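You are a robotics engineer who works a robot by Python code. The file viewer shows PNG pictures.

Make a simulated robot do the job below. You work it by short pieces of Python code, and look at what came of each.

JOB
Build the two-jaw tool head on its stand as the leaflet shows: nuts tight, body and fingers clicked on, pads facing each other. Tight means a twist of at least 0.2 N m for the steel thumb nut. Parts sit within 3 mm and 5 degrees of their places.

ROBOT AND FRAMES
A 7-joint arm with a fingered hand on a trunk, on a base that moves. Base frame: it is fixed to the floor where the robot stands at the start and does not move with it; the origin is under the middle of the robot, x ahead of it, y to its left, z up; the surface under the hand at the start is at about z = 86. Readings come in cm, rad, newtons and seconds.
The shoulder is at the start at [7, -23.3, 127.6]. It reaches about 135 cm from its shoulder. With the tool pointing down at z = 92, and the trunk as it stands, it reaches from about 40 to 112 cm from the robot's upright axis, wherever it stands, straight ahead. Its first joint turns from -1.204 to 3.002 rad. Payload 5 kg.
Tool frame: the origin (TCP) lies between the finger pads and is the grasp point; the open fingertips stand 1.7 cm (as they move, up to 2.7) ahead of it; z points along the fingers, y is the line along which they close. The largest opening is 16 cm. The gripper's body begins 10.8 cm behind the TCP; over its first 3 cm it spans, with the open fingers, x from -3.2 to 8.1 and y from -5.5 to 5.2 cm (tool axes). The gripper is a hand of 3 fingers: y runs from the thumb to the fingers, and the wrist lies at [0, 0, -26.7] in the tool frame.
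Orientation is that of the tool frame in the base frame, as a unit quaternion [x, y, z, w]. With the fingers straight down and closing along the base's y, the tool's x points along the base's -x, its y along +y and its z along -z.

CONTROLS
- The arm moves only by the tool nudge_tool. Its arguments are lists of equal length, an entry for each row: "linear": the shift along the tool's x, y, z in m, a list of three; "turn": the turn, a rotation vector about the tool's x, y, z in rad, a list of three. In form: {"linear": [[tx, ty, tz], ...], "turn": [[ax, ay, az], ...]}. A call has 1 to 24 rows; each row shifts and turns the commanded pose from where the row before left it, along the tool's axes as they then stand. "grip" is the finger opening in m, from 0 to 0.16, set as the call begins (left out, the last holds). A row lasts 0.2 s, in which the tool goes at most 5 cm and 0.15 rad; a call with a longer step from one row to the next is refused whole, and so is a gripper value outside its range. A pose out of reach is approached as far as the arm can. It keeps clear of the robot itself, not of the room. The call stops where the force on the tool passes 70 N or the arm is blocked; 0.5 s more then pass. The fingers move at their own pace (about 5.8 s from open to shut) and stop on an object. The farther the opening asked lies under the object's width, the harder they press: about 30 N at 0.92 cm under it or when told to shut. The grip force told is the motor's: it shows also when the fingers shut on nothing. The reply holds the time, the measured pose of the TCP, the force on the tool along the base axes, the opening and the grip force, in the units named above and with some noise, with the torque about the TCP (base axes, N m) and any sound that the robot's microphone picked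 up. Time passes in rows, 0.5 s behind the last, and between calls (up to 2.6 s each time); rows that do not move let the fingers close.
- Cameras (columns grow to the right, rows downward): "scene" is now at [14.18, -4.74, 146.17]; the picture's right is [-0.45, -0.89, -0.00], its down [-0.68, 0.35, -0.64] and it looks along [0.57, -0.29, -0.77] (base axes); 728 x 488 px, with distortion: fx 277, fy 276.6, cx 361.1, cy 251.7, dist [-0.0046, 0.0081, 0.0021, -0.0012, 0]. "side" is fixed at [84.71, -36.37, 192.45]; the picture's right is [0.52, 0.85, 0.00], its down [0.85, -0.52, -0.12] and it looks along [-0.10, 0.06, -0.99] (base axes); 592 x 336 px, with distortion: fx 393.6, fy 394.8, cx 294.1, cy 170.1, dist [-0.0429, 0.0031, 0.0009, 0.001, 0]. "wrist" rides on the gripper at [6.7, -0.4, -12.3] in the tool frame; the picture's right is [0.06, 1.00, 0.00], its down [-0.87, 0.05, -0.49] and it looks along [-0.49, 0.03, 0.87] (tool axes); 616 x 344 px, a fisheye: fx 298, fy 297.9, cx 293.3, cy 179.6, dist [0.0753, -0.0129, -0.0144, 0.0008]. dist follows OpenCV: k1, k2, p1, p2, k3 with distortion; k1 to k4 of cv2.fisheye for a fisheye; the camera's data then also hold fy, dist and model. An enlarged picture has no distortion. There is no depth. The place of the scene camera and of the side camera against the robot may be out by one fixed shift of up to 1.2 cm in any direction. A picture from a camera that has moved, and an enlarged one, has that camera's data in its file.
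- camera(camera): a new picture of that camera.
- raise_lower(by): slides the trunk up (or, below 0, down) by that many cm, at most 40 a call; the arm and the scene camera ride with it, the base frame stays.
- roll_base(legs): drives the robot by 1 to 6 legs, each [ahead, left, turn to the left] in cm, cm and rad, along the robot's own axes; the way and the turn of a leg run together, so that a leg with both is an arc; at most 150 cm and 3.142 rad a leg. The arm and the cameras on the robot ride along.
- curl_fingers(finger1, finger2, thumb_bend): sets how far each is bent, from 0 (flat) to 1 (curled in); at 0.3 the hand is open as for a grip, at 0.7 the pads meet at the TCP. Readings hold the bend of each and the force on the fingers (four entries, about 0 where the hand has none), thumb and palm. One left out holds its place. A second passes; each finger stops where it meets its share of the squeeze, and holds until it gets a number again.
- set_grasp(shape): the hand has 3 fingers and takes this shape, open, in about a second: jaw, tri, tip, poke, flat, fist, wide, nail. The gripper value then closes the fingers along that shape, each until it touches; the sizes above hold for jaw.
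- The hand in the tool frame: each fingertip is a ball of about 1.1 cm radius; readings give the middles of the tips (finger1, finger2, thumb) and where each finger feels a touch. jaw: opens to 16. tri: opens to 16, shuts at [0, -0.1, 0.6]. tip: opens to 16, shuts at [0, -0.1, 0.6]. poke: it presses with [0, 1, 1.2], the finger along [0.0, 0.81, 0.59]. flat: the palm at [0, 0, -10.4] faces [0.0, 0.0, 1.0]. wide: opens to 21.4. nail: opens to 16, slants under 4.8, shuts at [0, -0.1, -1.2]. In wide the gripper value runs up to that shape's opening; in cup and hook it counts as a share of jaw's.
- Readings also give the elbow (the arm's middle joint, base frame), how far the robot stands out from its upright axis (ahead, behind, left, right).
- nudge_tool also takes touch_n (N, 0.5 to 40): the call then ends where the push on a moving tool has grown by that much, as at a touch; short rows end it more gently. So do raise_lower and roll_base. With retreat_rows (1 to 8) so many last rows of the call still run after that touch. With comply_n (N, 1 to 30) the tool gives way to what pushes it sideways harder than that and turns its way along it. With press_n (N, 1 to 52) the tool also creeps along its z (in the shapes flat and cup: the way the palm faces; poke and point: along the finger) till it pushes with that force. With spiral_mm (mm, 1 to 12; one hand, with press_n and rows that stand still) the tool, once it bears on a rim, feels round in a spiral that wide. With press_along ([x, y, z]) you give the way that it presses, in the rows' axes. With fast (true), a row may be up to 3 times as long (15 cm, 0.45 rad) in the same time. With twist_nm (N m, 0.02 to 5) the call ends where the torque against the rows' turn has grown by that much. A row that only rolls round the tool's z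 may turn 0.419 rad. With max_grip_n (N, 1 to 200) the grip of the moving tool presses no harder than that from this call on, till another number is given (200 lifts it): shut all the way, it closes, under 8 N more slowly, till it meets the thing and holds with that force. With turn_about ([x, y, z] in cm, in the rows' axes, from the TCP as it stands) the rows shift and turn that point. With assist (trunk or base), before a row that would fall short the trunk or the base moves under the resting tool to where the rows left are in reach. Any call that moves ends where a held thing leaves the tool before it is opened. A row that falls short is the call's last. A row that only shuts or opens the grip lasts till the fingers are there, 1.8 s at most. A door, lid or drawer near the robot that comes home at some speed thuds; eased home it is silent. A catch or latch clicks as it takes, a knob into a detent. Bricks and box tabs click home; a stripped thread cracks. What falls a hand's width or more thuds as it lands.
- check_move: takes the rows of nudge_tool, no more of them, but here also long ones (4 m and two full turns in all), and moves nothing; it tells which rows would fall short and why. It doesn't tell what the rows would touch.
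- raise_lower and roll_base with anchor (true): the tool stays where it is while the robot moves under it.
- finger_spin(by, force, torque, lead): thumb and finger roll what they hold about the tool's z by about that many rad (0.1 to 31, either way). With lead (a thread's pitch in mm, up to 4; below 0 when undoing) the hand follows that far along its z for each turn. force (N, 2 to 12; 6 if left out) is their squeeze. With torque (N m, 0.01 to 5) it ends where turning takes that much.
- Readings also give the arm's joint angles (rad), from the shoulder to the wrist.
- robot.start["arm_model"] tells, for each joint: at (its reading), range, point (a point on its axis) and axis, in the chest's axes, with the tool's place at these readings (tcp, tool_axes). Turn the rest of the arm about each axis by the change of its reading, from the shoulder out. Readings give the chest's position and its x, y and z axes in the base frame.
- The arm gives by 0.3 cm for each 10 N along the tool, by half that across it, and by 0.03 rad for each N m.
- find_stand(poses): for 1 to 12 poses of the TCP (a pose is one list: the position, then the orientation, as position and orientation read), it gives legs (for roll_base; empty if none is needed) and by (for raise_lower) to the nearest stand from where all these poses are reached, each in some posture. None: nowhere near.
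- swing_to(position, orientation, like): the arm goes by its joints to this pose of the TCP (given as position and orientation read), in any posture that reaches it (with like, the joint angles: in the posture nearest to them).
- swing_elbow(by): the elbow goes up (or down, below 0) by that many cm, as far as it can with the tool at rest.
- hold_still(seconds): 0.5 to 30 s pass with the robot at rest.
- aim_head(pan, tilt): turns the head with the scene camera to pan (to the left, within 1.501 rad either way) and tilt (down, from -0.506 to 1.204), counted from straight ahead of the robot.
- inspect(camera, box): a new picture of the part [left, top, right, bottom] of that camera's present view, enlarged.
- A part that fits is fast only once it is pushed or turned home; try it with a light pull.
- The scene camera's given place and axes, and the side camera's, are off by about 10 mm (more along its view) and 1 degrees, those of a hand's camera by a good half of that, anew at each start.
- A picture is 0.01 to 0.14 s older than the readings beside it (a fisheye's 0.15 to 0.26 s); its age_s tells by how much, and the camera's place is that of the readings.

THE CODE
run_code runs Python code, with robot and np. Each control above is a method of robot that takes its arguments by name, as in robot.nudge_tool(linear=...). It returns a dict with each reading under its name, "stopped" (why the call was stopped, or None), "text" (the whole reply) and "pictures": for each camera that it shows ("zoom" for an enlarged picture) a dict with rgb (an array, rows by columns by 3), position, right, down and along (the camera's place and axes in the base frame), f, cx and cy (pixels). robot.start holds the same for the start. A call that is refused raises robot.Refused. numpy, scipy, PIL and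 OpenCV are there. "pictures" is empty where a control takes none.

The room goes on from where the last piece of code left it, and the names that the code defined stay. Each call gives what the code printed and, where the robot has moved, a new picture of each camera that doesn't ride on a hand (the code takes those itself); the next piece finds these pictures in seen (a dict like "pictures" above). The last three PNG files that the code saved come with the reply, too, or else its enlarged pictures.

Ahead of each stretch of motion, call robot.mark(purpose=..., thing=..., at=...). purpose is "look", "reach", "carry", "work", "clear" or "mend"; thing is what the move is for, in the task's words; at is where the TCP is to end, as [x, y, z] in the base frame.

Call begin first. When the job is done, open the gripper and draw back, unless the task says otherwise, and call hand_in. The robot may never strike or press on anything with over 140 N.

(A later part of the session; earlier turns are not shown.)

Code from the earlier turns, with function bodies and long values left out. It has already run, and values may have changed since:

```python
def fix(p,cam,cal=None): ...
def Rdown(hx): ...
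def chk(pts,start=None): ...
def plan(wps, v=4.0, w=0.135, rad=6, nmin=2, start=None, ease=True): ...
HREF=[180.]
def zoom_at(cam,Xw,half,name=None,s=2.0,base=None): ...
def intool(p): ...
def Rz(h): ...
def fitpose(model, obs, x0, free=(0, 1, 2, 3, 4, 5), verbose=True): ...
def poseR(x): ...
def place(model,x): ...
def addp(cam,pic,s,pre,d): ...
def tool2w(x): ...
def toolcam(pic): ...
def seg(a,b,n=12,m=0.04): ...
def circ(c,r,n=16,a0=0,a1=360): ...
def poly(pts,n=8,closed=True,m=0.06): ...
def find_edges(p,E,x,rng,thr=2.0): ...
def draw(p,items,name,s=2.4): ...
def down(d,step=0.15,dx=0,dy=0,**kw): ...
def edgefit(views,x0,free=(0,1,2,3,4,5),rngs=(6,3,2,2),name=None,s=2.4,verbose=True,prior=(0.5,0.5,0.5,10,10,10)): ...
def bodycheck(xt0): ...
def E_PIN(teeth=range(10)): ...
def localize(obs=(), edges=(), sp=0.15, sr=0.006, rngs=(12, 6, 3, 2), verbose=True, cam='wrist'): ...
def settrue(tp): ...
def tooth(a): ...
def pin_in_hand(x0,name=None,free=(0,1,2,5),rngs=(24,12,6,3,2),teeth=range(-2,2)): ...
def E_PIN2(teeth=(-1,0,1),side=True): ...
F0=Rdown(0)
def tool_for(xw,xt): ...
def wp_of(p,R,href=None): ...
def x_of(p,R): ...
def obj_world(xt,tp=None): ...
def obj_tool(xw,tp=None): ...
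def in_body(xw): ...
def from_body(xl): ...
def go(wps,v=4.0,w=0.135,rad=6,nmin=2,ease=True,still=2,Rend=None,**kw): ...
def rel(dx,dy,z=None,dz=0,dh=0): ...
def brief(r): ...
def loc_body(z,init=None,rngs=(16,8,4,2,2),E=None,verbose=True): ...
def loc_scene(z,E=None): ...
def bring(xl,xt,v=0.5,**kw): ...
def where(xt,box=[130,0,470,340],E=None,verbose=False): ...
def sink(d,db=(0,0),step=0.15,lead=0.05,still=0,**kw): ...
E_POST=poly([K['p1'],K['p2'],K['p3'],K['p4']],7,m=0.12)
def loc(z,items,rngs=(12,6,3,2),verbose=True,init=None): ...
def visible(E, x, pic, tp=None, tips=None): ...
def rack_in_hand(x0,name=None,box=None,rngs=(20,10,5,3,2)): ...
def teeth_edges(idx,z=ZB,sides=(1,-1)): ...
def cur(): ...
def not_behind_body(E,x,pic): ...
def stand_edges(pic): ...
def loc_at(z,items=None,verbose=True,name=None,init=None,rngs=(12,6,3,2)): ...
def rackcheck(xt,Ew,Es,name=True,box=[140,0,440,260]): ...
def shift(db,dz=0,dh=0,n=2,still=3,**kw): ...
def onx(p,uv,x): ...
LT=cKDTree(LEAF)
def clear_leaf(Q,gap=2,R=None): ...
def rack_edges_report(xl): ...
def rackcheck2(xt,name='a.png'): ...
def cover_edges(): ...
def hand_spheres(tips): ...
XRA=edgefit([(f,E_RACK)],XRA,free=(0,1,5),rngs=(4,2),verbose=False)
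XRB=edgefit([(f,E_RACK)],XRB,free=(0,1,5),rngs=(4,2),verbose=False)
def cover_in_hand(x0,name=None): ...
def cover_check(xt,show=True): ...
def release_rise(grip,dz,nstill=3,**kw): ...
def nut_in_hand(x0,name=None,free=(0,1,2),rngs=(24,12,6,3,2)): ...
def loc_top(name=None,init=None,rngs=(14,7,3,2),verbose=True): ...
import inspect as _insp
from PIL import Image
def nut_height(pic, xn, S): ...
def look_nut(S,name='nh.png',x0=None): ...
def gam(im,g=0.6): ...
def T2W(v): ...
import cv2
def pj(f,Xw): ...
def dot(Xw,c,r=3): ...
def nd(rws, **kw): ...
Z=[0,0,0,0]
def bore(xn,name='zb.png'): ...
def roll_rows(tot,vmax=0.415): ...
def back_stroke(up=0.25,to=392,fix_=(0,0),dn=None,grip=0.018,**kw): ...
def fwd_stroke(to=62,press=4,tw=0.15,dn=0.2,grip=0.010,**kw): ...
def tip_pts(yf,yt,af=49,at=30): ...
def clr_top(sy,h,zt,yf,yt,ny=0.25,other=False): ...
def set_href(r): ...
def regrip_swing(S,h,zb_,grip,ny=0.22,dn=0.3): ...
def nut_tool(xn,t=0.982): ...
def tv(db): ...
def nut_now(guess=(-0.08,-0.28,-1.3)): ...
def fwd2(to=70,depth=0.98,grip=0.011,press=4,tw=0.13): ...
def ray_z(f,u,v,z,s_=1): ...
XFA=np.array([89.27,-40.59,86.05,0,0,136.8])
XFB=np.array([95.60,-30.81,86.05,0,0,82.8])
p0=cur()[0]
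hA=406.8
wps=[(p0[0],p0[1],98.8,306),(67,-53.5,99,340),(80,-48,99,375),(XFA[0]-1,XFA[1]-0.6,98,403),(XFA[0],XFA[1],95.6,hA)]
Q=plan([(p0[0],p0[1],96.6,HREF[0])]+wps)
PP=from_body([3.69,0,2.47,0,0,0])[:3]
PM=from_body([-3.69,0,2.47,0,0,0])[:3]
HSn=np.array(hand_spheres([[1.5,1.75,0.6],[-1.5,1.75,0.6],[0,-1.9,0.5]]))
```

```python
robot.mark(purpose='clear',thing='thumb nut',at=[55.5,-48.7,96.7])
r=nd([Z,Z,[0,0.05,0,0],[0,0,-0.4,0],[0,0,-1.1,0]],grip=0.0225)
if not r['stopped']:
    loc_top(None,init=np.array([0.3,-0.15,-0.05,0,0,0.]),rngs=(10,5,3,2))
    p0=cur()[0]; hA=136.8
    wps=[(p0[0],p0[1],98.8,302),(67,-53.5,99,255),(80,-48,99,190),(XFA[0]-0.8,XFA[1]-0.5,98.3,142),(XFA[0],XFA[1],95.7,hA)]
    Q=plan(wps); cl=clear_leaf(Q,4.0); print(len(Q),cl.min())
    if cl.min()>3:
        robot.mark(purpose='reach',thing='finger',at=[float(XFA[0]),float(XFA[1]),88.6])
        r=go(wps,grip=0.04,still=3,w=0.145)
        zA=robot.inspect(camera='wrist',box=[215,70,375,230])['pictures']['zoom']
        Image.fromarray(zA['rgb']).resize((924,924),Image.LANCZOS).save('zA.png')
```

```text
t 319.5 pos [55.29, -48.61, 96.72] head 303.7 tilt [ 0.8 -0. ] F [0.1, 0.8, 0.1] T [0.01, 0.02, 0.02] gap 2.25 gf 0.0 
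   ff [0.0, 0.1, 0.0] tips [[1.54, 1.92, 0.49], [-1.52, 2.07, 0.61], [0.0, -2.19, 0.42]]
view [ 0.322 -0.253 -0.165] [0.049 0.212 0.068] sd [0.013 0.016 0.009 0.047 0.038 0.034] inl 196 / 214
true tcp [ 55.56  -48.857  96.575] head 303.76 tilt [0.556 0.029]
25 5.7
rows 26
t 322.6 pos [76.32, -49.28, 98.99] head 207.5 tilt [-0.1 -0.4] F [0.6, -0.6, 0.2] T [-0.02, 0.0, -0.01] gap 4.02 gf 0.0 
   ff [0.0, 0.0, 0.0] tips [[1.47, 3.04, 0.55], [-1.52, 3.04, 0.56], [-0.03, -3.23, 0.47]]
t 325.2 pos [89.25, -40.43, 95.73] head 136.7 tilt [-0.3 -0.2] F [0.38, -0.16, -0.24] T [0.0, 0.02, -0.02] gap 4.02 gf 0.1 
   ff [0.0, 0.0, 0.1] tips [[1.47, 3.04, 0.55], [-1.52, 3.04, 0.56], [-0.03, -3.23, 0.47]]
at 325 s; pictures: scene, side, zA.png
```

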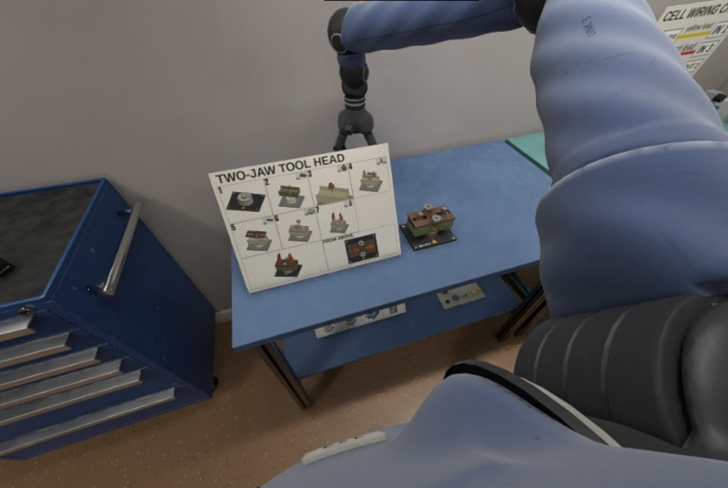

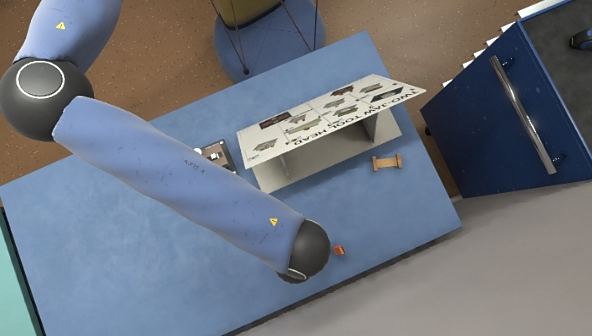

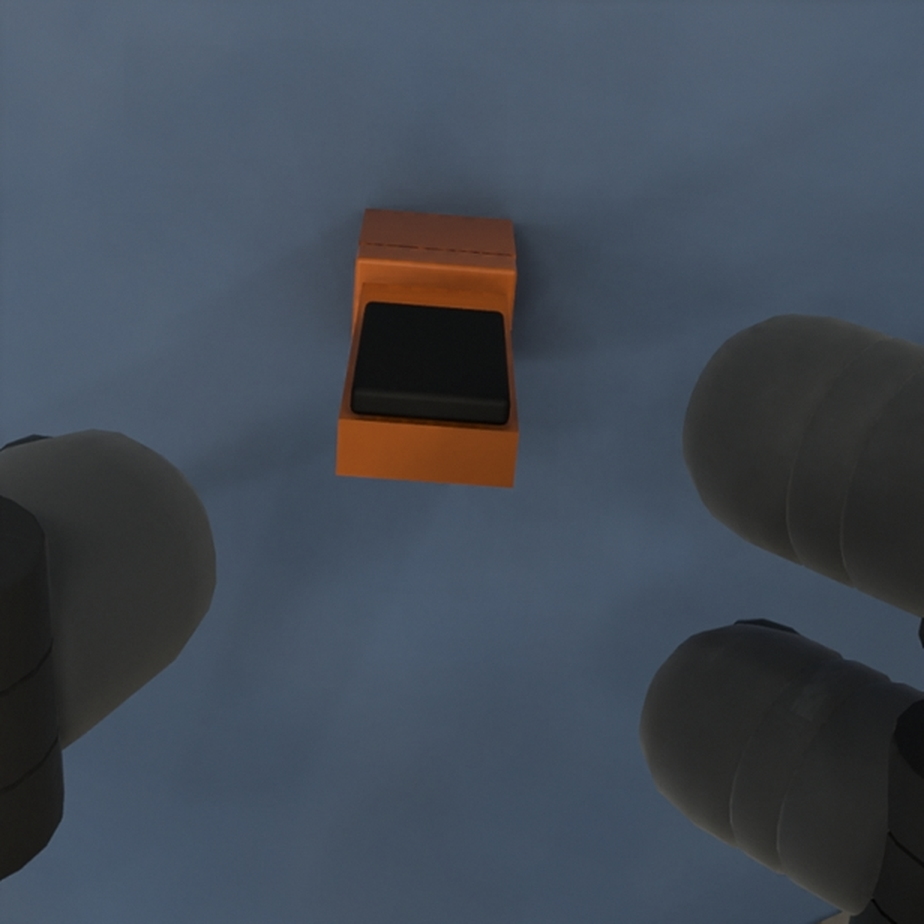

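```python
zA2=robot.inspect(camera='wrist',box=[258,98,322,162])['pictures']['zoom']
Image.fromarray(gam(zA2['rgb'],0.8)).resize((924,924),Image.LANCZOS).save('zA2.png')
tc=toolcam(zA); s_=924/zA['rgb'].shape[1]
bt=np.array([ray_z(tc,u,v,-9.76,s_) for u,v in[(365,208.5),(513,218.5)]]); print('bottom',bt,np.linalg.norm(bt[0]-bt[1]))
tp=np.array([ray_z(tc,u,v,-2.76,s_) for u,v in[(337,418.5),(519,431),(514,487.5),(336,475.5)]]); print('top',tp,np.linalg.norm(tp[0]-tp[1]))
def ray_x(f,u,v,x,s_=1):
    u=(u+0.5)/s_-0.5; v=(v+0.5)/s_-0.5
    d=f['along']+(u-f['cx'])/f['f']*f['right']+(v-f['cy'])/f['f']*f['down']; t=(x-f['position'][0])/d[0]; return f['position']+t*d
xf=bt[:,0].mean()
print('line',ray_x(tc,359,243,xf,s_),ray_x(tc,515,254,xf,s_),'shoulder',ray_x(tc,356,259,xf,s_),ray_x(tc,517,270,xf,s_))
xb=tp[:2,0].mean(); print('blade foot',ray_x(tc,364,284,xb,s_),ray_x(tc,506,294,xb,s_))
```

```text
bottom [[ 0.794  1.198 -9.76 ]
 [ 0.787 -0.832 -9.76 ]] 2.0300086242166895
top [[ 0.531  1.168 -2.76 ]
 [ 0.513 -0.66  -2.76 ]
 [-0.108 -0.662 -2.76 ]
 [-0.09   1.159 -2.76 ]] 1.8280112986356765
line [ 0.79   1.203 -8.092] [ 0.79  -0.795 -8.041] shoulder [ 0.79   1.208 -7.384] [ 0.79  -0.794 -7.347]
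blade foot [ 0.522  1.092 -7.249] [ 0.522 -0.674 -7.203]
at 325 s; pictures: zA2.png
```

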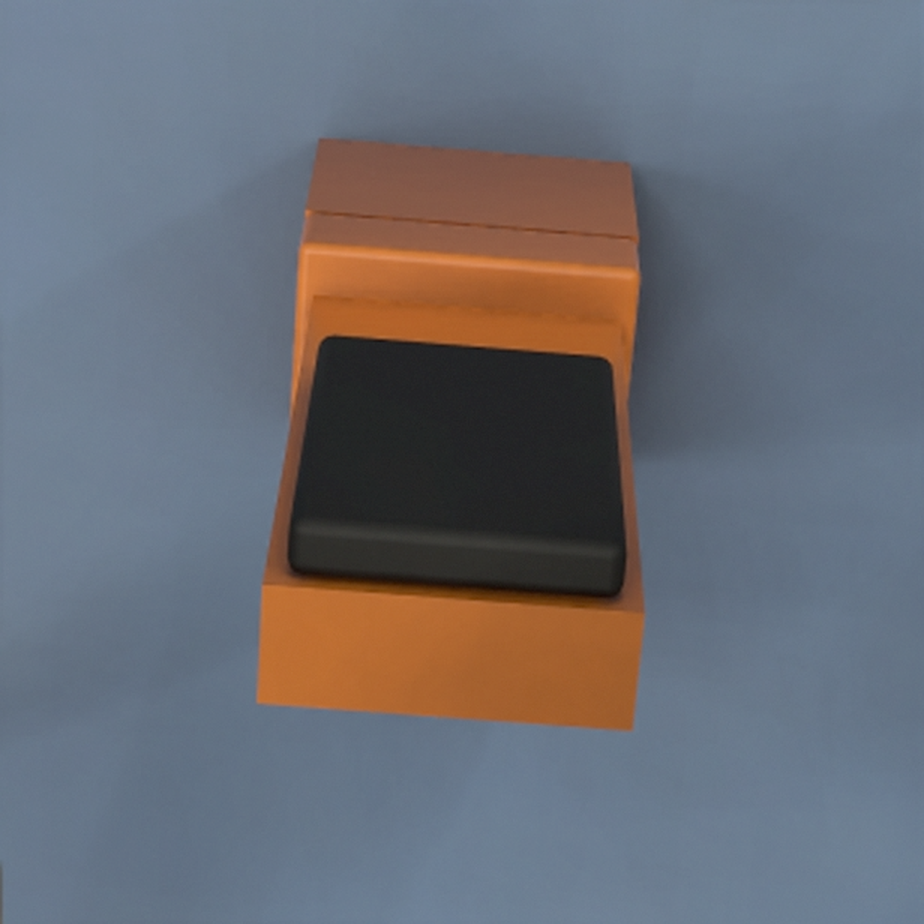

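```python
bw,tw_=1.015,0.914
E_FIN=np.vstack([poly([(0.735,tw_,7),(0.735,-tw_,7),(0.115,-tw_,7),(0.115,tw_,7)],n=7)[7:],
                 seg((bw,bw,0),(bw,-bw,0),14),seg((bw,bw,0),(bw,bw,1.6),6),seg((bw,-bw,0),(bw,-bw,1.2),4),
                 seg((0.735,tw_,4.5),(0.735,tw_,7),7),seg((0.735,-tw_,4.5),(0.735,-tw_,7),7)])
xA=edgefit([(toolcam(zA2),E_FIN)],np.array([-0.225,0.19,-9.76,0,0,-0.4]),rngs=(8,4,2,2))
print(xA)
r=nd([[-0.2,-0.16,0.8,0],[-0.06,-0.05,1.7,0],[0,0,2.0,0],[0,0,1.6,0],[0,0,0.85,0],[0,0,0.3,0],Z,Z])
def fin_in_hand(x0,name='fh.png',rngs=(14,7,3,2),free=(0,1,2,3,4,5),box=[240,115,360,235],s=1.3):
    z=robot.inspect(camera='wrist',box=box)['pictures']['zoom']
    return z,edgefit([(toolcam(z),E_FIN)],np.array(x0,float),free=free,rngs=rngs,name=name,s=s)
zf,xf=fin_in_hand([0.03,0,-2.5,0,0,0]); print(xf)
```

```text
pose [-0.262  0.199 -9.881 -0.451 -0.056 -0.793] sd [0.004 0.003 0.013 0.02  0.027 0.111] inl 59 / 59
[-0.262  0.199 -9.881 -0.451 -0.056 -0.793]
t 326.9 pos [89.2, -40.83, 88.44] head 136.7 tilt [-0.3 -0.2] F [-0.08, -0.11, -0.02] T [-0.02, 0.01, 0.01] gap 4.02 gf 0.0 
   ff [0.1, 0.1, 0.0] tips [[1.47, 3.04, 0.55], [-1.52, 3.04, 0.56], [-0.03, -3.23, 0.47]]
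pose [ 0.094 -0.055 -2.415 -0.453 -0.148 -0.917] sd [0.003 0.003 0.007 0.024 0.033 0.119] inl 58 / 59
[ 0.094 -0.055 -2.415 -0.453 -0.148 -0.917]
at 327 s; pictures: scene, side, fh.png
```

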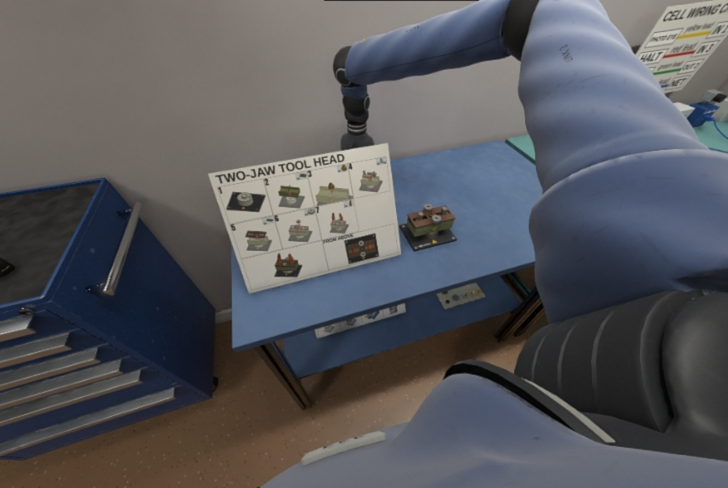

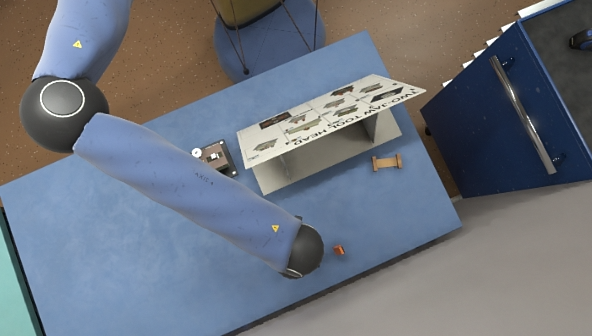

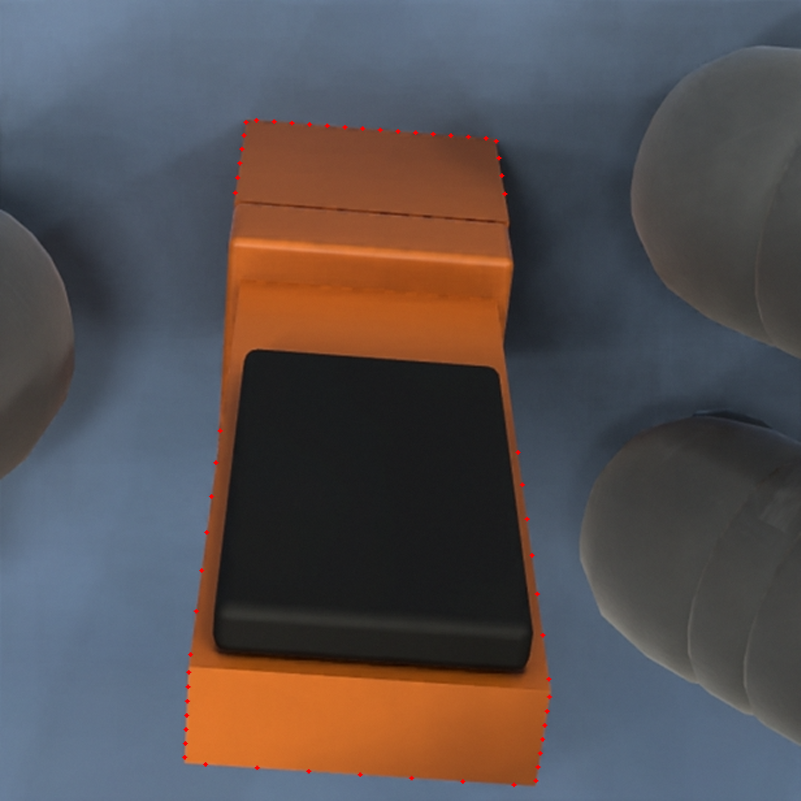

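```python
r=nd([[0.03,0,0,0.012]]+[Z]*6,grip=0.010)
zf,xf=fin_in_hand(xf); print(xf)
```

```text
t 328.7 pos [88.98, -40.75, 88.38] head 136.2 tilt [-0.4 -0.2] F [-0.04, -0.04, -0.3] T [0.01, 0.01, -0.03] gap 1.73 gf 24.7 
   ff [12.4, 10.6, 21.9] tips [[1.45, 1.74, 0.49], [-1.52, 1.56, 0.6], [-0.01, -1.84, 0.3]]
    {'touch': [[1.09, 1.15, 0.54], [-0.88, 1.14, 0.51], [0.01, -0.91, 0.32]]}
pose [-0.045  0.069 -2.554  2.601 -0.431  1.199] sd [0.005 0.004 0.014 0.027 0.056 0.136] inl 46 / 59
[-0.045  0.069 -2.554  2.601 -0.431  1.199]
at 329 s; pictures: scene, side, fh.png
```

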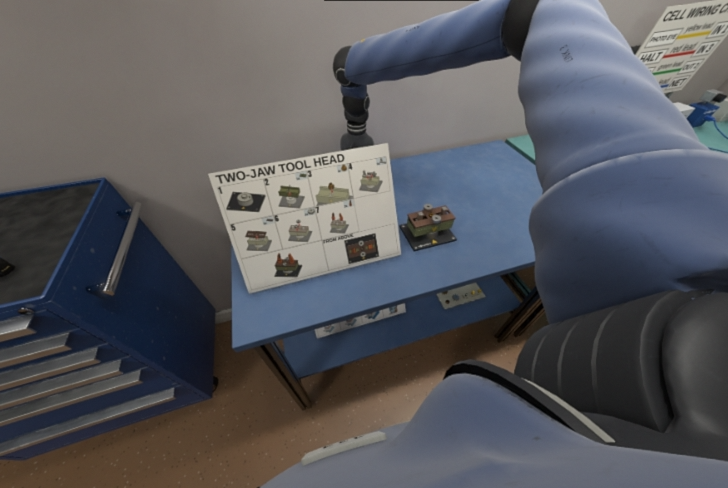

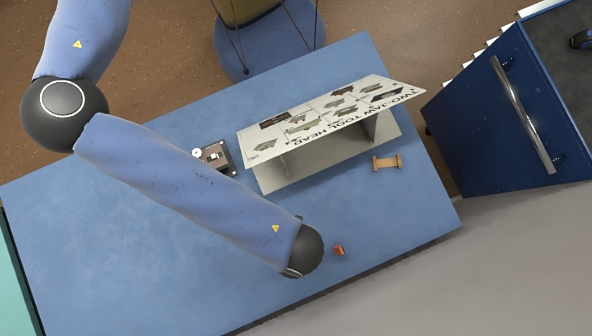

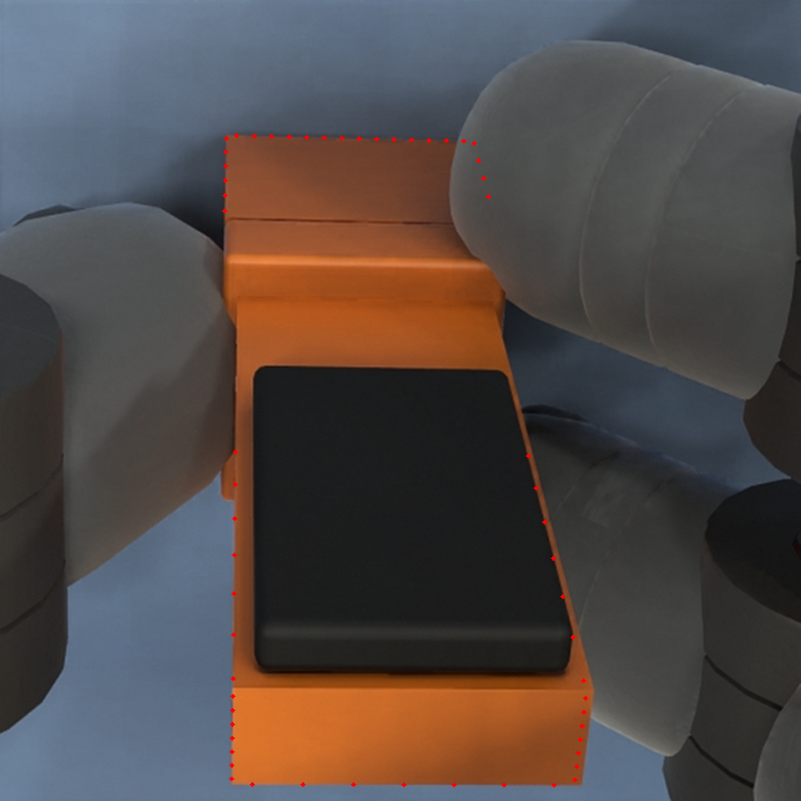

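```python
E_FIN0=E_FIN.copy()
E_FIN=np.vstack([poly([(0.735,tw_,7),(0.735,-tw_,7),(0.115,-tw_,7),(0.115,tw_,7)],n=7),
                 seg((bw,bw,0),(bw,-0.75,0),12),seg((bw,bw,0),(bw,bw,1.6),8),
                 seg((0.735,tw_,5.2),(0.735,tw_,7),7),seg((0.735,-tw_,3.3),(0.735,-tw_,7),10)])
zf,xf=fin_in_hand(xf,None,rngs=(10,5,3,2)); print(xf)
robot.mark(purpose='carry',thing='finger',at=[float(PM[0])-0.3,float(PM[1]),96.1])
r=nd([[0,0,-0.3,0],[0,0,-0.7,0]])
zf,xf=fin_in_hand(xf,'fh.png',rngs=(10,5,3,2),s=1); print(xf)
pt,Rt=tool_for(from_body([-3.69,0,3.5,0,0,0]),xf); o_=wp_of(pt,Rt,262); print(o_)
```

```text
pose [ 0.012  0.063 -2.391  2.583  0.208  1.248] sd [0.003 0.003 0.007 0.024 0.029 0.11 ] inl 65 / 65
[ 0.012  0.063 -2.391  2.583  0.208  1.248]
t 329.4 pos [89.13, -40.55, 89.44] head 136.3 tilt [-0.3 -0.1] F [-1.0, -1.0, -0.7] T [0.0, 0.0, -0.02] gap 1.72 gf 24.3 
   ff [11.9, 10.1, 21.0] tips [[1.45, 1.74, 0.49], [-1.52, 1.56, 0.6], [-0.01, -1.84, 0.3]]
    {'touch': [[1.15, 1.09, 0.53], [-0.9, 1.1, 0.45], [-0.03, -0.92, 0.39]]}
pose [ 0.008  0.067 -2.397  2.528  0.236  1.176] sd [0.003 0.003 0.007 0.024 0.029 0.104] inl 65 / 65
[ 0.008  0.067 -2.397  2.528  0.236  1.176]
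((np.float64(58.54497832696103), np.float64(-45.63050671667818), np.float64(98.69169393918477), np.float64(260.7749699594604)), array([0.003, 0.044, 0.   ]))
at 329 s; pictures: scene, side, fh.png
```

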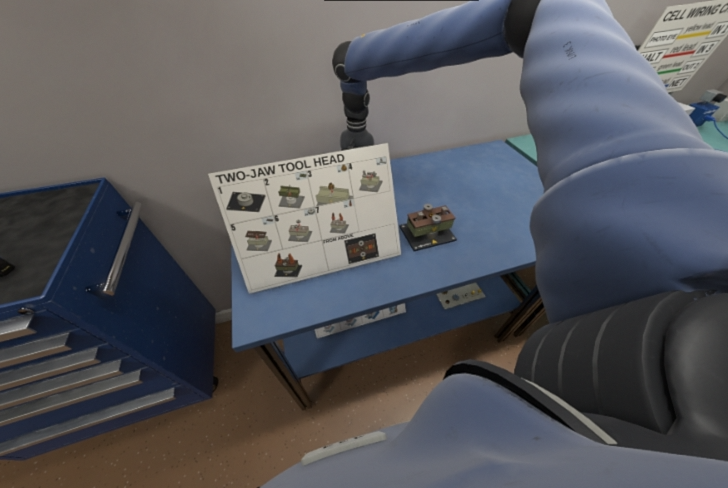

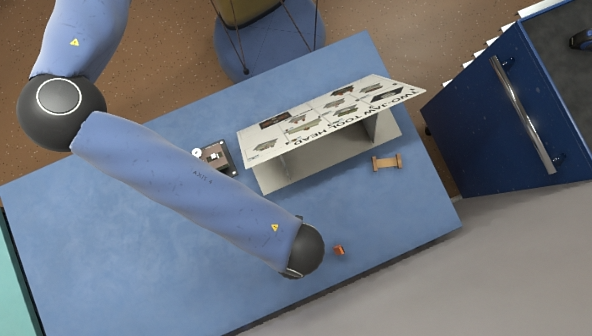

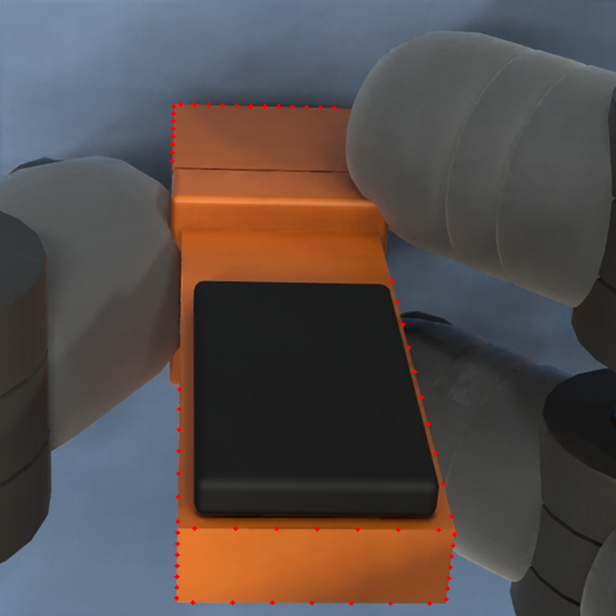

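```python
wt,tv_=o_; p0=cur()[0]
wps=[(p0[0]-0.6,p0[1]-0.6,94,141),(80,-48.5,99.5,180),(67,-52.5,99.5,228),(wt[0]+0.6,wt[1]-0.5,99.5,259),tuple(wt)]
Q=plan(wps,w=0.14); cl=clear_leaf(Q,2.0); print(len(Q),cl)
if cl.min()>3:
    r=go(wps,still=3,w=0.14,Rend=tv_)
    loc_top('lt.png',init=np.array([0.3,-0.15,-0.1,0,0,0.]),rngs=(10,5,3,2))
    zf,xf=fin_in_hand(xf,None,rngs=(10,5,3,2)); print(in_body(obj_world(xf)))
    zz=zoom_at('scene',(58,-47,96),(30,20),name='sc.png',s=1.2)
```

```text
19 [14.6 13.  10.6  8.6  7.3  7.   7.6  7.8  6.7  6.   5.9  6.   5.8  6.1  6.1  6.1  5.6  5.3  5.1]
rows 22
t 333.9 pos [58.14, -45.51, 98.92] head 260.5 tilt [-2.3  0.4] F [-0.15, -0.18, -0.31] T [0.0, 0.03, 0.01] gap 1.72 gf 24.6 
   ff [11.8, 10.1, 20.8] tips [[1.45, 1.74, 0.49], [-1.52, 1.56, 0.6], [-0.01, -1.84, 0.3]]
    {'touch': [[1.14, 1.08, 0.42], [-0.96, 1.12, 0.55], [-0.03, -0.84, 0.42]]}
view [ 0.32   0.023 -0.123] [-0.253  0.38  -0.011] sd [0.015 0.028 0.012 0.084 0.04  0.041] inl 169 / 186
true tcp [ 58.379 -45.542  98.767] head 260.49 tilt [-2.701  0.184]
pose [ 0.006  0.066 -2.394  2.505  0.295  1.327] sd [0.003 0.003 0.007 0.025 0.03  0.117] inl 65 / 65
[-3.756 -0.184  3.578 -0.189  0.036 -0.137]
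at 334 s; pictures: scene, side, lt.png, sc.png
```

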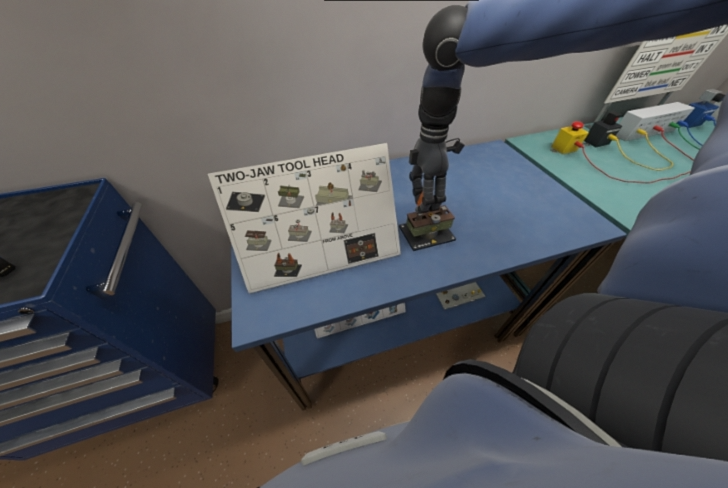

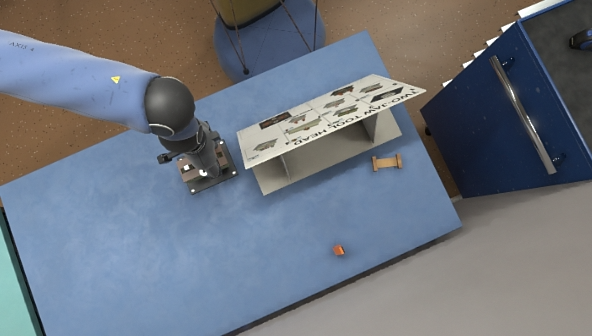

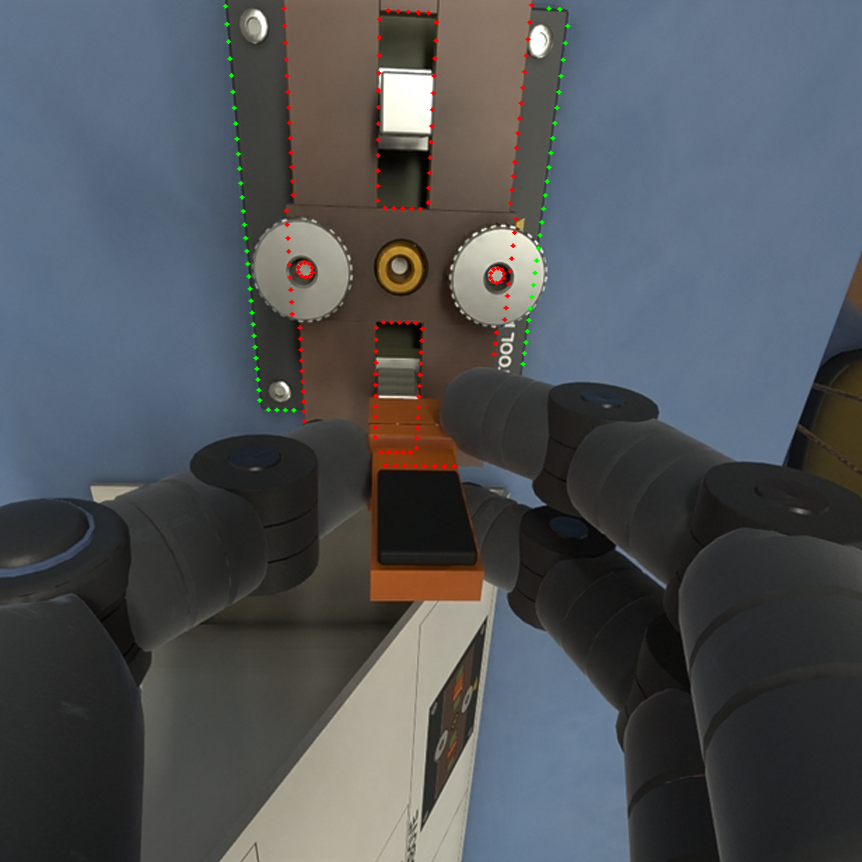

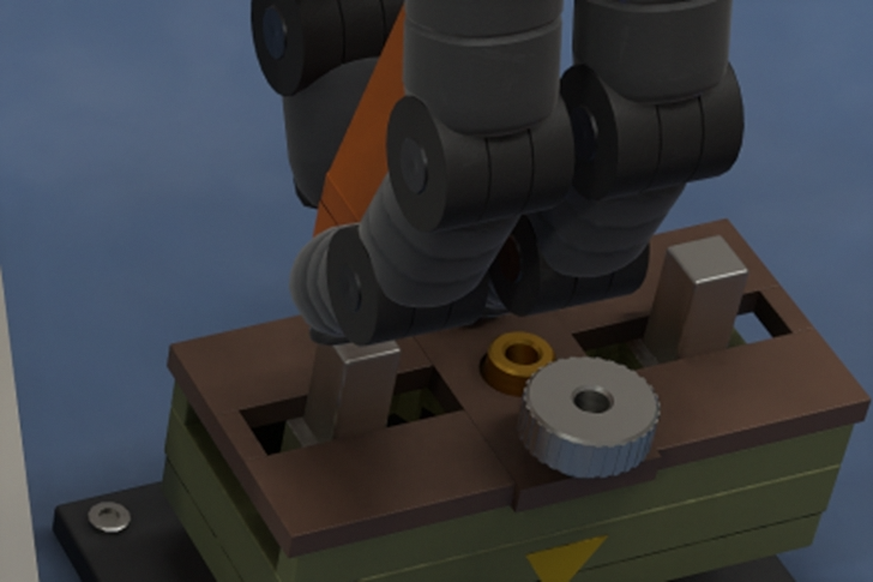

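```python
zp=robot.inspect(camera='wrist',box=[262,112,312,162])['pictures']['zoom']; fp=fix(zp,'wrist')
def tcw(pic):
    tc=toolcam(pic); p,R=cur(); M=R@F0.T
    o=dict(tc); o['position']=p+M@tc['position']
    for k in('right','down','along'): o[k]=M@tc[k]
    return o
fp=tcw(zp)
im=cv2.resize(gam(zp['rgb'],0.7),None,fx=1.3,fy=1.3,interpolation=cv2.INTER_CUBIC); s=1.3; fa=fp
for y_ in(-0.56,0,0.56): dot(from_body([-3.69+0.56,y_,2.47,0,0,0])[:3],(255,0,255),2)
Image.fromarray(im).save('ov.png')
zq=robot.inspect(camera='wrist',box=[262,5,322,65])['pictures']['zoom']
print(E_POST[:3], XRA)
xp=edgefit([(tcw(zq),E_POST)],XRA.copy(),free=(0,1,5),rngs=(12,6,3),name='pp.png',s=0.7); print(in_body(xp),in_body(XRA),in_body(XRB))
```

```text
[[-0.56  -0.429  0.     0.     1.     0.   ]
 [-0.56  -0.286  0.     0.     1.     0.   ]
 [-0.56  -0.143  0.     0.     1.     0.   ]] [ 57.473 -52.953  95.274   0.      0.     82.32 ]
pose [ 57.474 -52.915  95.274   0.      0.     82.08 ] sd [0.001 0.001 0.184] inl 16 / 28
[   3.655   -0.001    2.48     0.       0.    -179.871] [   3.693    0.003    2.48     0.       0.    -179.631] [-3.691 -0.03   2.447  0.     0.     0.035]
at 334 s; pictures: ov.png, pp.png
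```

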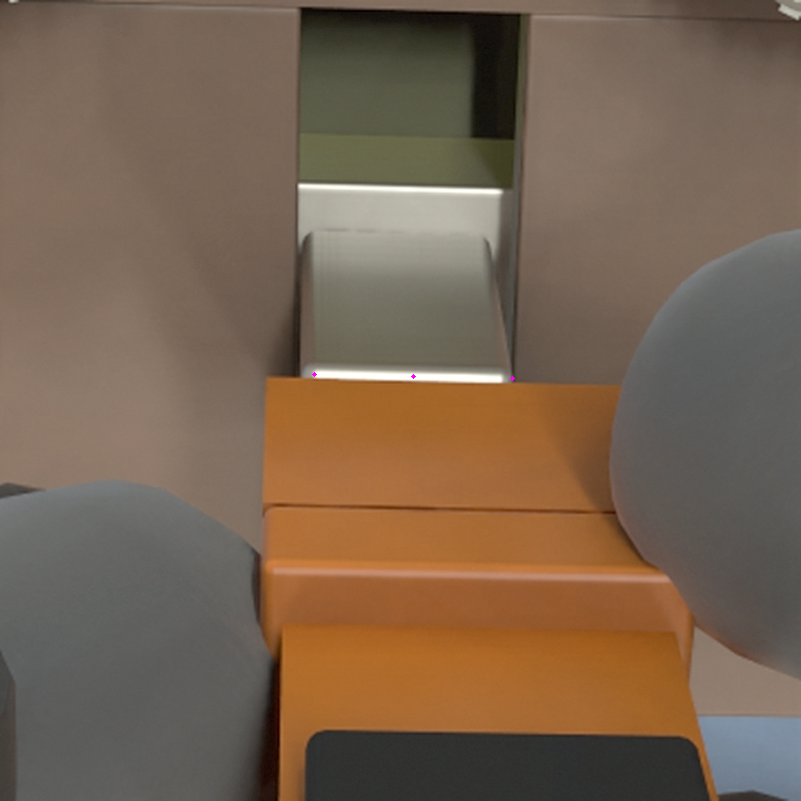

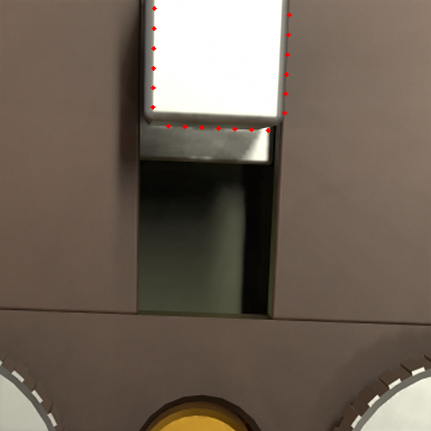

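```python
r=nd([tv([0.04,0.17,-0.4]),tv([0,0,-0.3]),tv([0,0,-0.1]),Z,Z])
loc_top(None,rngs=(8,4,3,2))
zf,xf=fin_in_hand(xf,None,rngs=(6,3,2)); xb_=in_body(obj_world(xf)); print(xb_)
e=np.array([-3.70,0.04])-xb_[:2]; print(e)
if np.abs(e).max()<0.13:
    e=np.where(np.abs(e)>0.04,0.7*e,0)
    r=nd([tv([e[0],e[1],-0.1])]+[tv([0,0,-0.15])]*12,touch_n=3)
    loc_top(None,rngs=(8,4,3,2))
    zf,xf=fin_in_hand(xf,'fh.png',rngs=(10,5,3,2),s=1); xb_=in_body(obj_world(xf)); print(xb_)
```

```text
t 335.0 pos [58.38, -45.52, 97.96] head 260.5 tilt [-2.4  0.4] F [0.03, -0.16, -0.38] T [0.03, -0.01, 0.01] gap 1.72 gf 24.1 
   ff [11.9, 10.1, 20.8] tips [[1.45, 1.74, 0.49], [-1.52, 1.56, 0.6], [-0.01, -1.84, 0.3]]
    {'touch': [[1.08, 1.09, 0.45], [-0.89, 1.14, 0.48], [0.0, -0.9, 0.42]]}
view [ 0.161 -0.065  0.013] [0.023 0.242 0.003] sd [0.014 0.028 0.012 0.089 0.04  0.043] inl 156 / 170
true tcp [ 58.488 -45.58   97.975] head 260.51 tilt [-2.651  0.385]
pose [ 0.008  0.067 -2.395  2.513  0.279  1.317] sd [0.003 0.003 0.007 0.024 0.029 0.109] inl 65 / 65
[-3.741 -0.07   2.786 -0.161  0.226 -0.13 ]
[0.041 0.11 ]
t 338.0 pos [58.4, -45.59, 96.12] head 260.5 tilt [-2.4  0.4] F [-1.5, 0.6, 0.7] T [0.01, 0.1, -0.01] gap 1.72 gf 24.4 
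   ff [12.1, 10.7, 19.8] tips [[1.45, 1.74, 0.49], [-1.47, 1.63, 0.6], [-0.01, -1.84, 0.3]]
    {'touch': [[1.13, 1.03, 0.56], [-0.87, 1.11, 0.48], [-0.02, -0.92, 0.4]]}
view [ 0.3   -0.063  0.052] [0.121 0.275 0.064] sd [0.012 0.033 0.013 0.12  0.04  0.046] inl 135 / 148
true tcp [ 58.633 -45.627  96.186] head 260.57 tilt [-2.684  0.48 ]
pose [ 0.005  0.056 -2.393  2.167  0.352  1.215] sd [0.003 0.003 0.007 0.024 0.029 0.104] inl 65 / 65
[-3.721  0.068  0.998 -0.551  0.4   -0.173]
at 338 s; pictures: scene, side, fh.png
```

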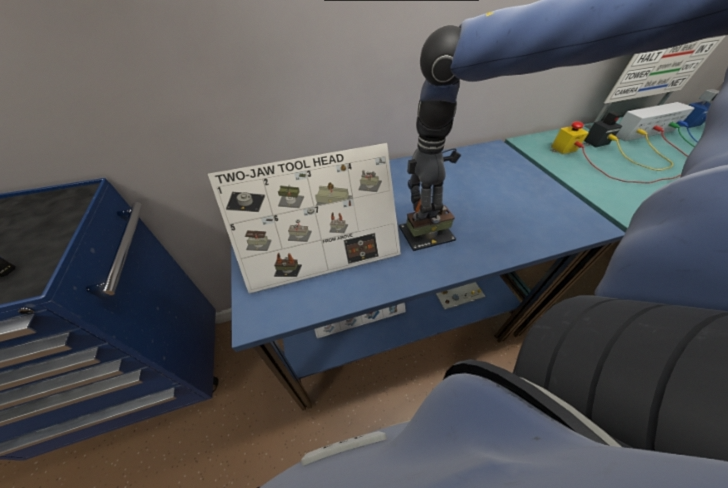

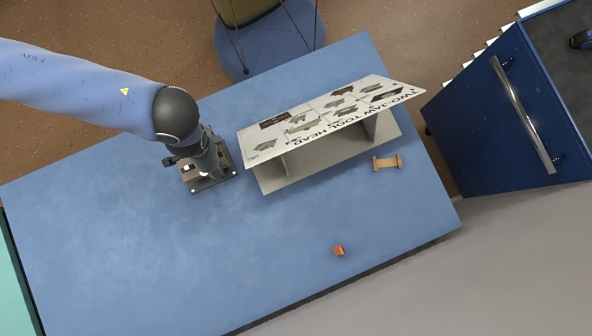

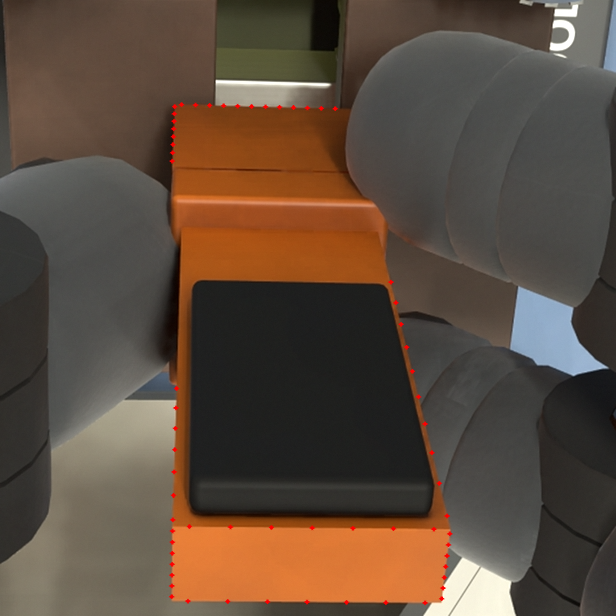

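```python
robot.mark(purpose='work',thing='finger',at=[58.4,-45.6,95.7])
dn_=(cur()[1].T@np.array([0,0,-1.])).tolist()
r=nd([Z]*6,press_n=14,press_along=dn_)
print([l for l in r['text'].split('\n') if not l.startswith(('joint','elbow','trunk','robot','stands','chest','head','bend','shape'))])
loc_top(None,rngs=(8,4,3,2))
zf,xf=fin_in_hand(xf,'fh.png',rngs=(16,8,4,2),s=1); xb_=in_body(obj_world(xf)); print(xb_)
```

```text
t 339.4 pos [58.4, -45.55, 95.84] head 260.5 tilt [-2.4  0.4] F [-2.41, 1.52, 10.1] T [-0.02, 0.06, -0.02] gap 1.78 gf 25.6 
   ff [15.8, 13.0, 22.7] tips [[1.45, 1.74, 0.49], [-1.47, 1.63, 0.6], [-0.01, -1.84, 0.3]]
    {'touch': [[1.11, 1.1, 0.49], [-0.89, 1.1, 0.49], [-0.04, -0.9, 0.24]], 'heard': 'snap'}
['time: 339.4', 'position: [58.4, -45.55, 95.84]', 'orientation: [-0.646, 0.763, 0.016, -0.014]', 'wrist_force: [-3.5, 0.7, 14.0]', 'mean force: [-2.41, 1.52, 10.1]', 'torque: [-0.02, 0.06, -0.02]', 'finger_gap: 1.78', 'gripper_force: 25.6', 'finger forces: [15.8, 13.0, 0.0, 0.0, 22.7, 0.1]', 'fingertips: [[1.45, 1.74, 0.49], [-1.47, 1.63, 0.6], [-0.01, -1.84, 0.3]]', 'touch: [[1.11, 1.1, 0.49], [-0.89, 1.1, 0.49], [-0.04, -0.9, 0.24]]', 'heard: snap']
view [ 0.269 -0.172 -0.128] [0.454 0.182 0.074] sd [0.013 0.038 0.013 0.14  0.041 0.047] inl 125 / 150
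true tcp [ 58.621 -45.624  95.765] head 260.58 tilt [-2.591  0.813]
pose [-0.015  0.032 -2.372  2.202  0.089  1.264] sd [0.004 0.003 0.009 0.023 0.033 0.142] inl 50 / 65
[-3.758  0.036  0.601 -0.476  0.479 -0.107]
at 339 s; pictures: scene, side, fh.png
```

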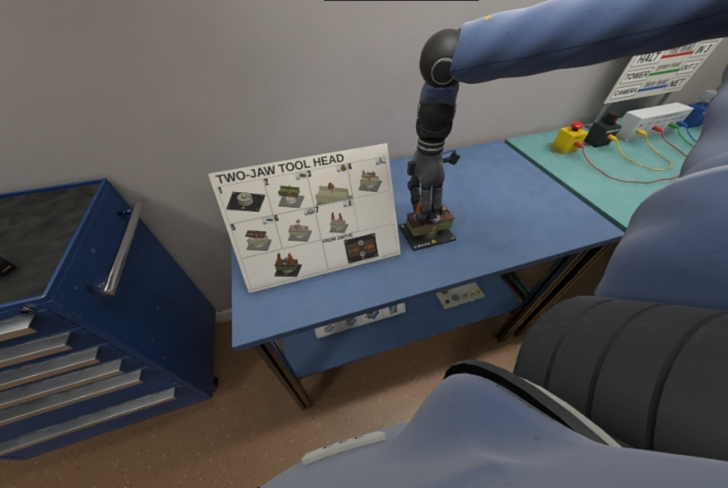

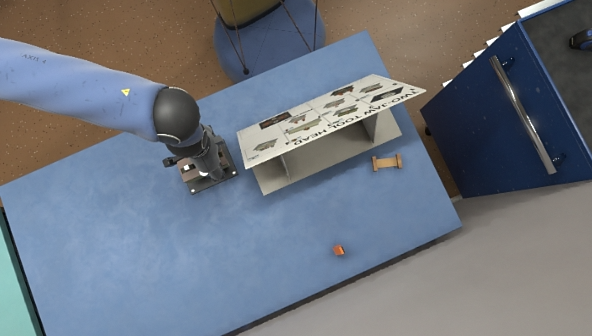

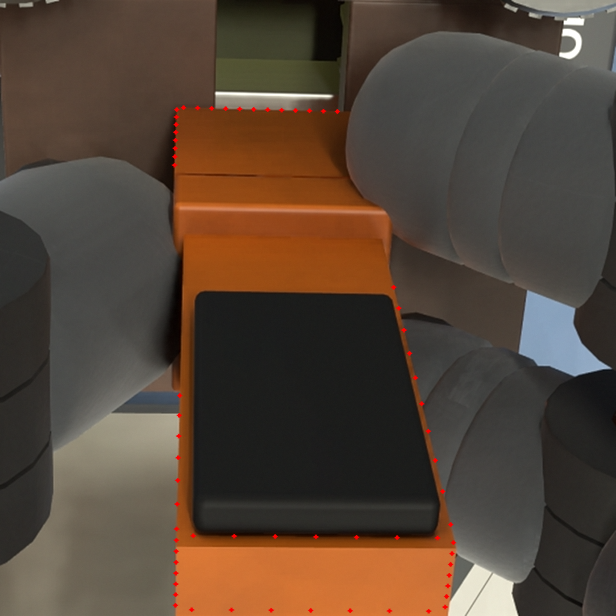

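```python
r=nd([tv([0,0,0.2]),tv([0,0,0.2]),tv([0,0,0.15]),tv([0,0,0.1]),Z,Z])
loc_top(None,rngs=(8,4,3,2))
zf,xf=fin_in_hand([0.005,0.056,-2.41,2.2,0.3,1.2],'fh.png',rngs=(10,5,3,2),s=0.8); xb_=in_body(obj_world(xf)); print(xb_)
```

```text
t 340.7 pos [58.46, -45.49, 95.85] head 260.5 tilt [-2.4  0.4] F [-1.61, 2.57, -0.33] T [0.03, 0.0, 0.01] gap 1.75 gf 24.2 
   ff [12.6, 11.6, 20.3] tips [[1.45, 1.74, 0.49], [-1.47, 1.63, 0.6], [-0.01, -1.84, 0.3]]
    {'touch': [[1.13, 1.1, 0.49], [-0.87, 1.14, 0.5], [-0.04, -0.91, 0.44]]}
view [ 0.23  -0.171 -0.02 ] [0.12  0.266 0.044] sd [0.013 0.047 0.013 0.179 0.043 0.045] inl 135 / 150
true tcp [ 58.627 -45.635  95.844] head 260.55 tilt [-2.674  0.481]
pose [ 0.007  0.039 -2.385  1.617 -0.013  1.534] sd [0.003 0.003 0.007 0.024 0.03  0.111] inl 65 / 65
[-3.71   0.047  0.666 -1.1    0.049  0.135]
at 341 s; pictures: scene, side, fh.png
```

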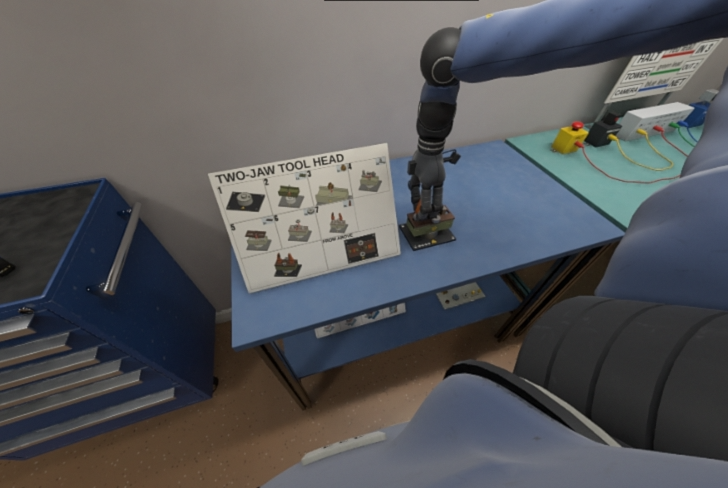

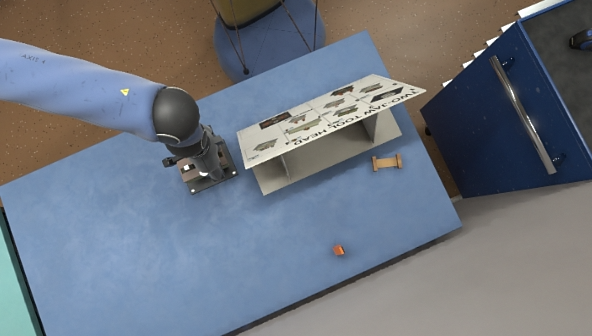

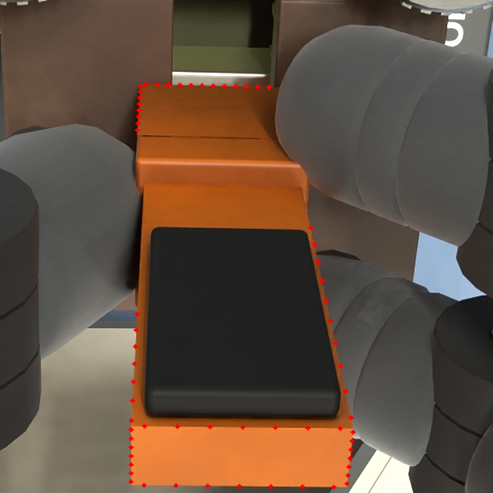

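```python
r=nd([tv([0,0,0.1]),tv([0,0,0.1]),Z,Z])
loc_top(None,rngs=(8,4,3,2))
zf,xf=fin_in_hand(xf,None,rngs=(10,5,3,2),s=0.8); xb_=in_body(obj_world(xf)); print(xb_)
# room for opening beside the nuts
def clr_nut(gap):
    Pt=tip_pts(gap/2+1.05,-(gap/2+1.2)); p,R=cur(); W=p+Pt[:,:3]@R.T
    B=np.array([in_body(np.r_[w_,0,0,0])[:3] for w_ in W])
    return [round(float((np.hypot(np.maximum(np.linalg.norm(B[:,:2]-[0,sy],axis=1)-1.35,0),np.maximum(B[:,2]-1.97,0))-Pt[:,3]).min()),2) for sy in(-2.55,2.55)]
for g_ in (1.3,2,2.6,3.2,4): print(g_,clr_nut(g_))
p0=cur()[0]; hB=262.8
wps=[(p0[0],p0[1],103.6,260.5),(67,-52.5,103.2,261),(81,-47,101.5,262),(XFB[0]-0.6,XFB[1]-0.8,98.5,hB),(XFB[0],XFB[1],95.7,hB)]
Q=plan([(p0[0],p0[1],101,260.5)]+wps); print(np.c_[Q,clear_leaf(Q,4.0)]); o_=chk(wps+[(XFB[0],XFB[1],88.4,hB)])
```

```text
t 341.6 pos [58.46, -45.48, 95.88] head 260.5 tilt [-2.4  0.4] F [-2.5, 0.76, -3.5] T [0.01, 0.01, -0.04] gap 1.74 gf 24.1 
   ff [12.5, 10.4, 18.5] tips [[1.45, 1.74, 0.49], [-1.47, 1.63, 0.6], [-0.01, -1.84, 0.3]]
    {'touch': [[1.26, 1.14, 0.53], [-0.9, 1.11, 0.5], [-0.01, -0.92, 0.39]]}
view [ 0.224 -0.256 -0.002] [0.415 0.248 0.05 ] sd [0.012 0.036 0.012 0.13  0.04  0.044] inl 137 / 153
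true tcp [ 58.624 -45.646  95.927] head 260.56 tilt [-2.657  0.775]
pose [ 0.014  0.04  -2.418  1.79   0.029  1.507] sd [0.003 0.003 0.007 0.025 0.03  0.113] inl 65 / 65
[-3.705  0.043  0.716 -0.95   0.381  0.114]
1.3 [0.21, 1.3]
2 [0.14, 1.25]
2.6 [0.11, 1.23]
3.2 [0.11, 1.23]
4 [0.17, 1.28]
[[ 58.624 -45.646  97.173 260.543   5.1  ]
 [ 58.624 -45.646  99.667 260.516   5.7  ]
 [ 59.183 -46.103 103.048 260.533   6.3  ]
 [ 62.049 -48.449 103.423 260.704   7.2  ]
 [ 65.152 -50.5   103.259 260.894   8.4  ]
 [ 68.788 -51.16  102.944 261.134   8.3  ]
 [ 72.405 -50.372 102.543 261.386   7.1  ]
 [ 75.863 -49.01  102.123 261.633   6.3  ]
 [ 79.185 -47.359 101.674 261.863   6.9  ]
 [ 82.22  -45.236 101.183 262.061   8.4  ]
 [ 84.912 -42.697 100.661 262.223  10.5  ]
 [ 87.404 -39.96  100.128 262.366  12.6  ]
 [ 89.895 -37.222  99.594 262.508  14.7  ]
 [ 92.38  -34.488  99.012 262.65   16.7  ]
 [ 94.442 -32.199  98.148 262.762  18.4  ]
 [ 95.384 -31.098  96.706 262.8    19.3  ]
 [ 95.6   -30.81   95.7   262.8    19.5  ]]
every row is in reach
fingertips at the last pose, as now bent (base frame): [[93.6, -32.1, 88.1], [94.1, -29.2, 88.0], [97.3, -31.1, 88.3]]
at 342 s; pictures: scene, side, 829_zoom.png, 830_zoom.png
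```

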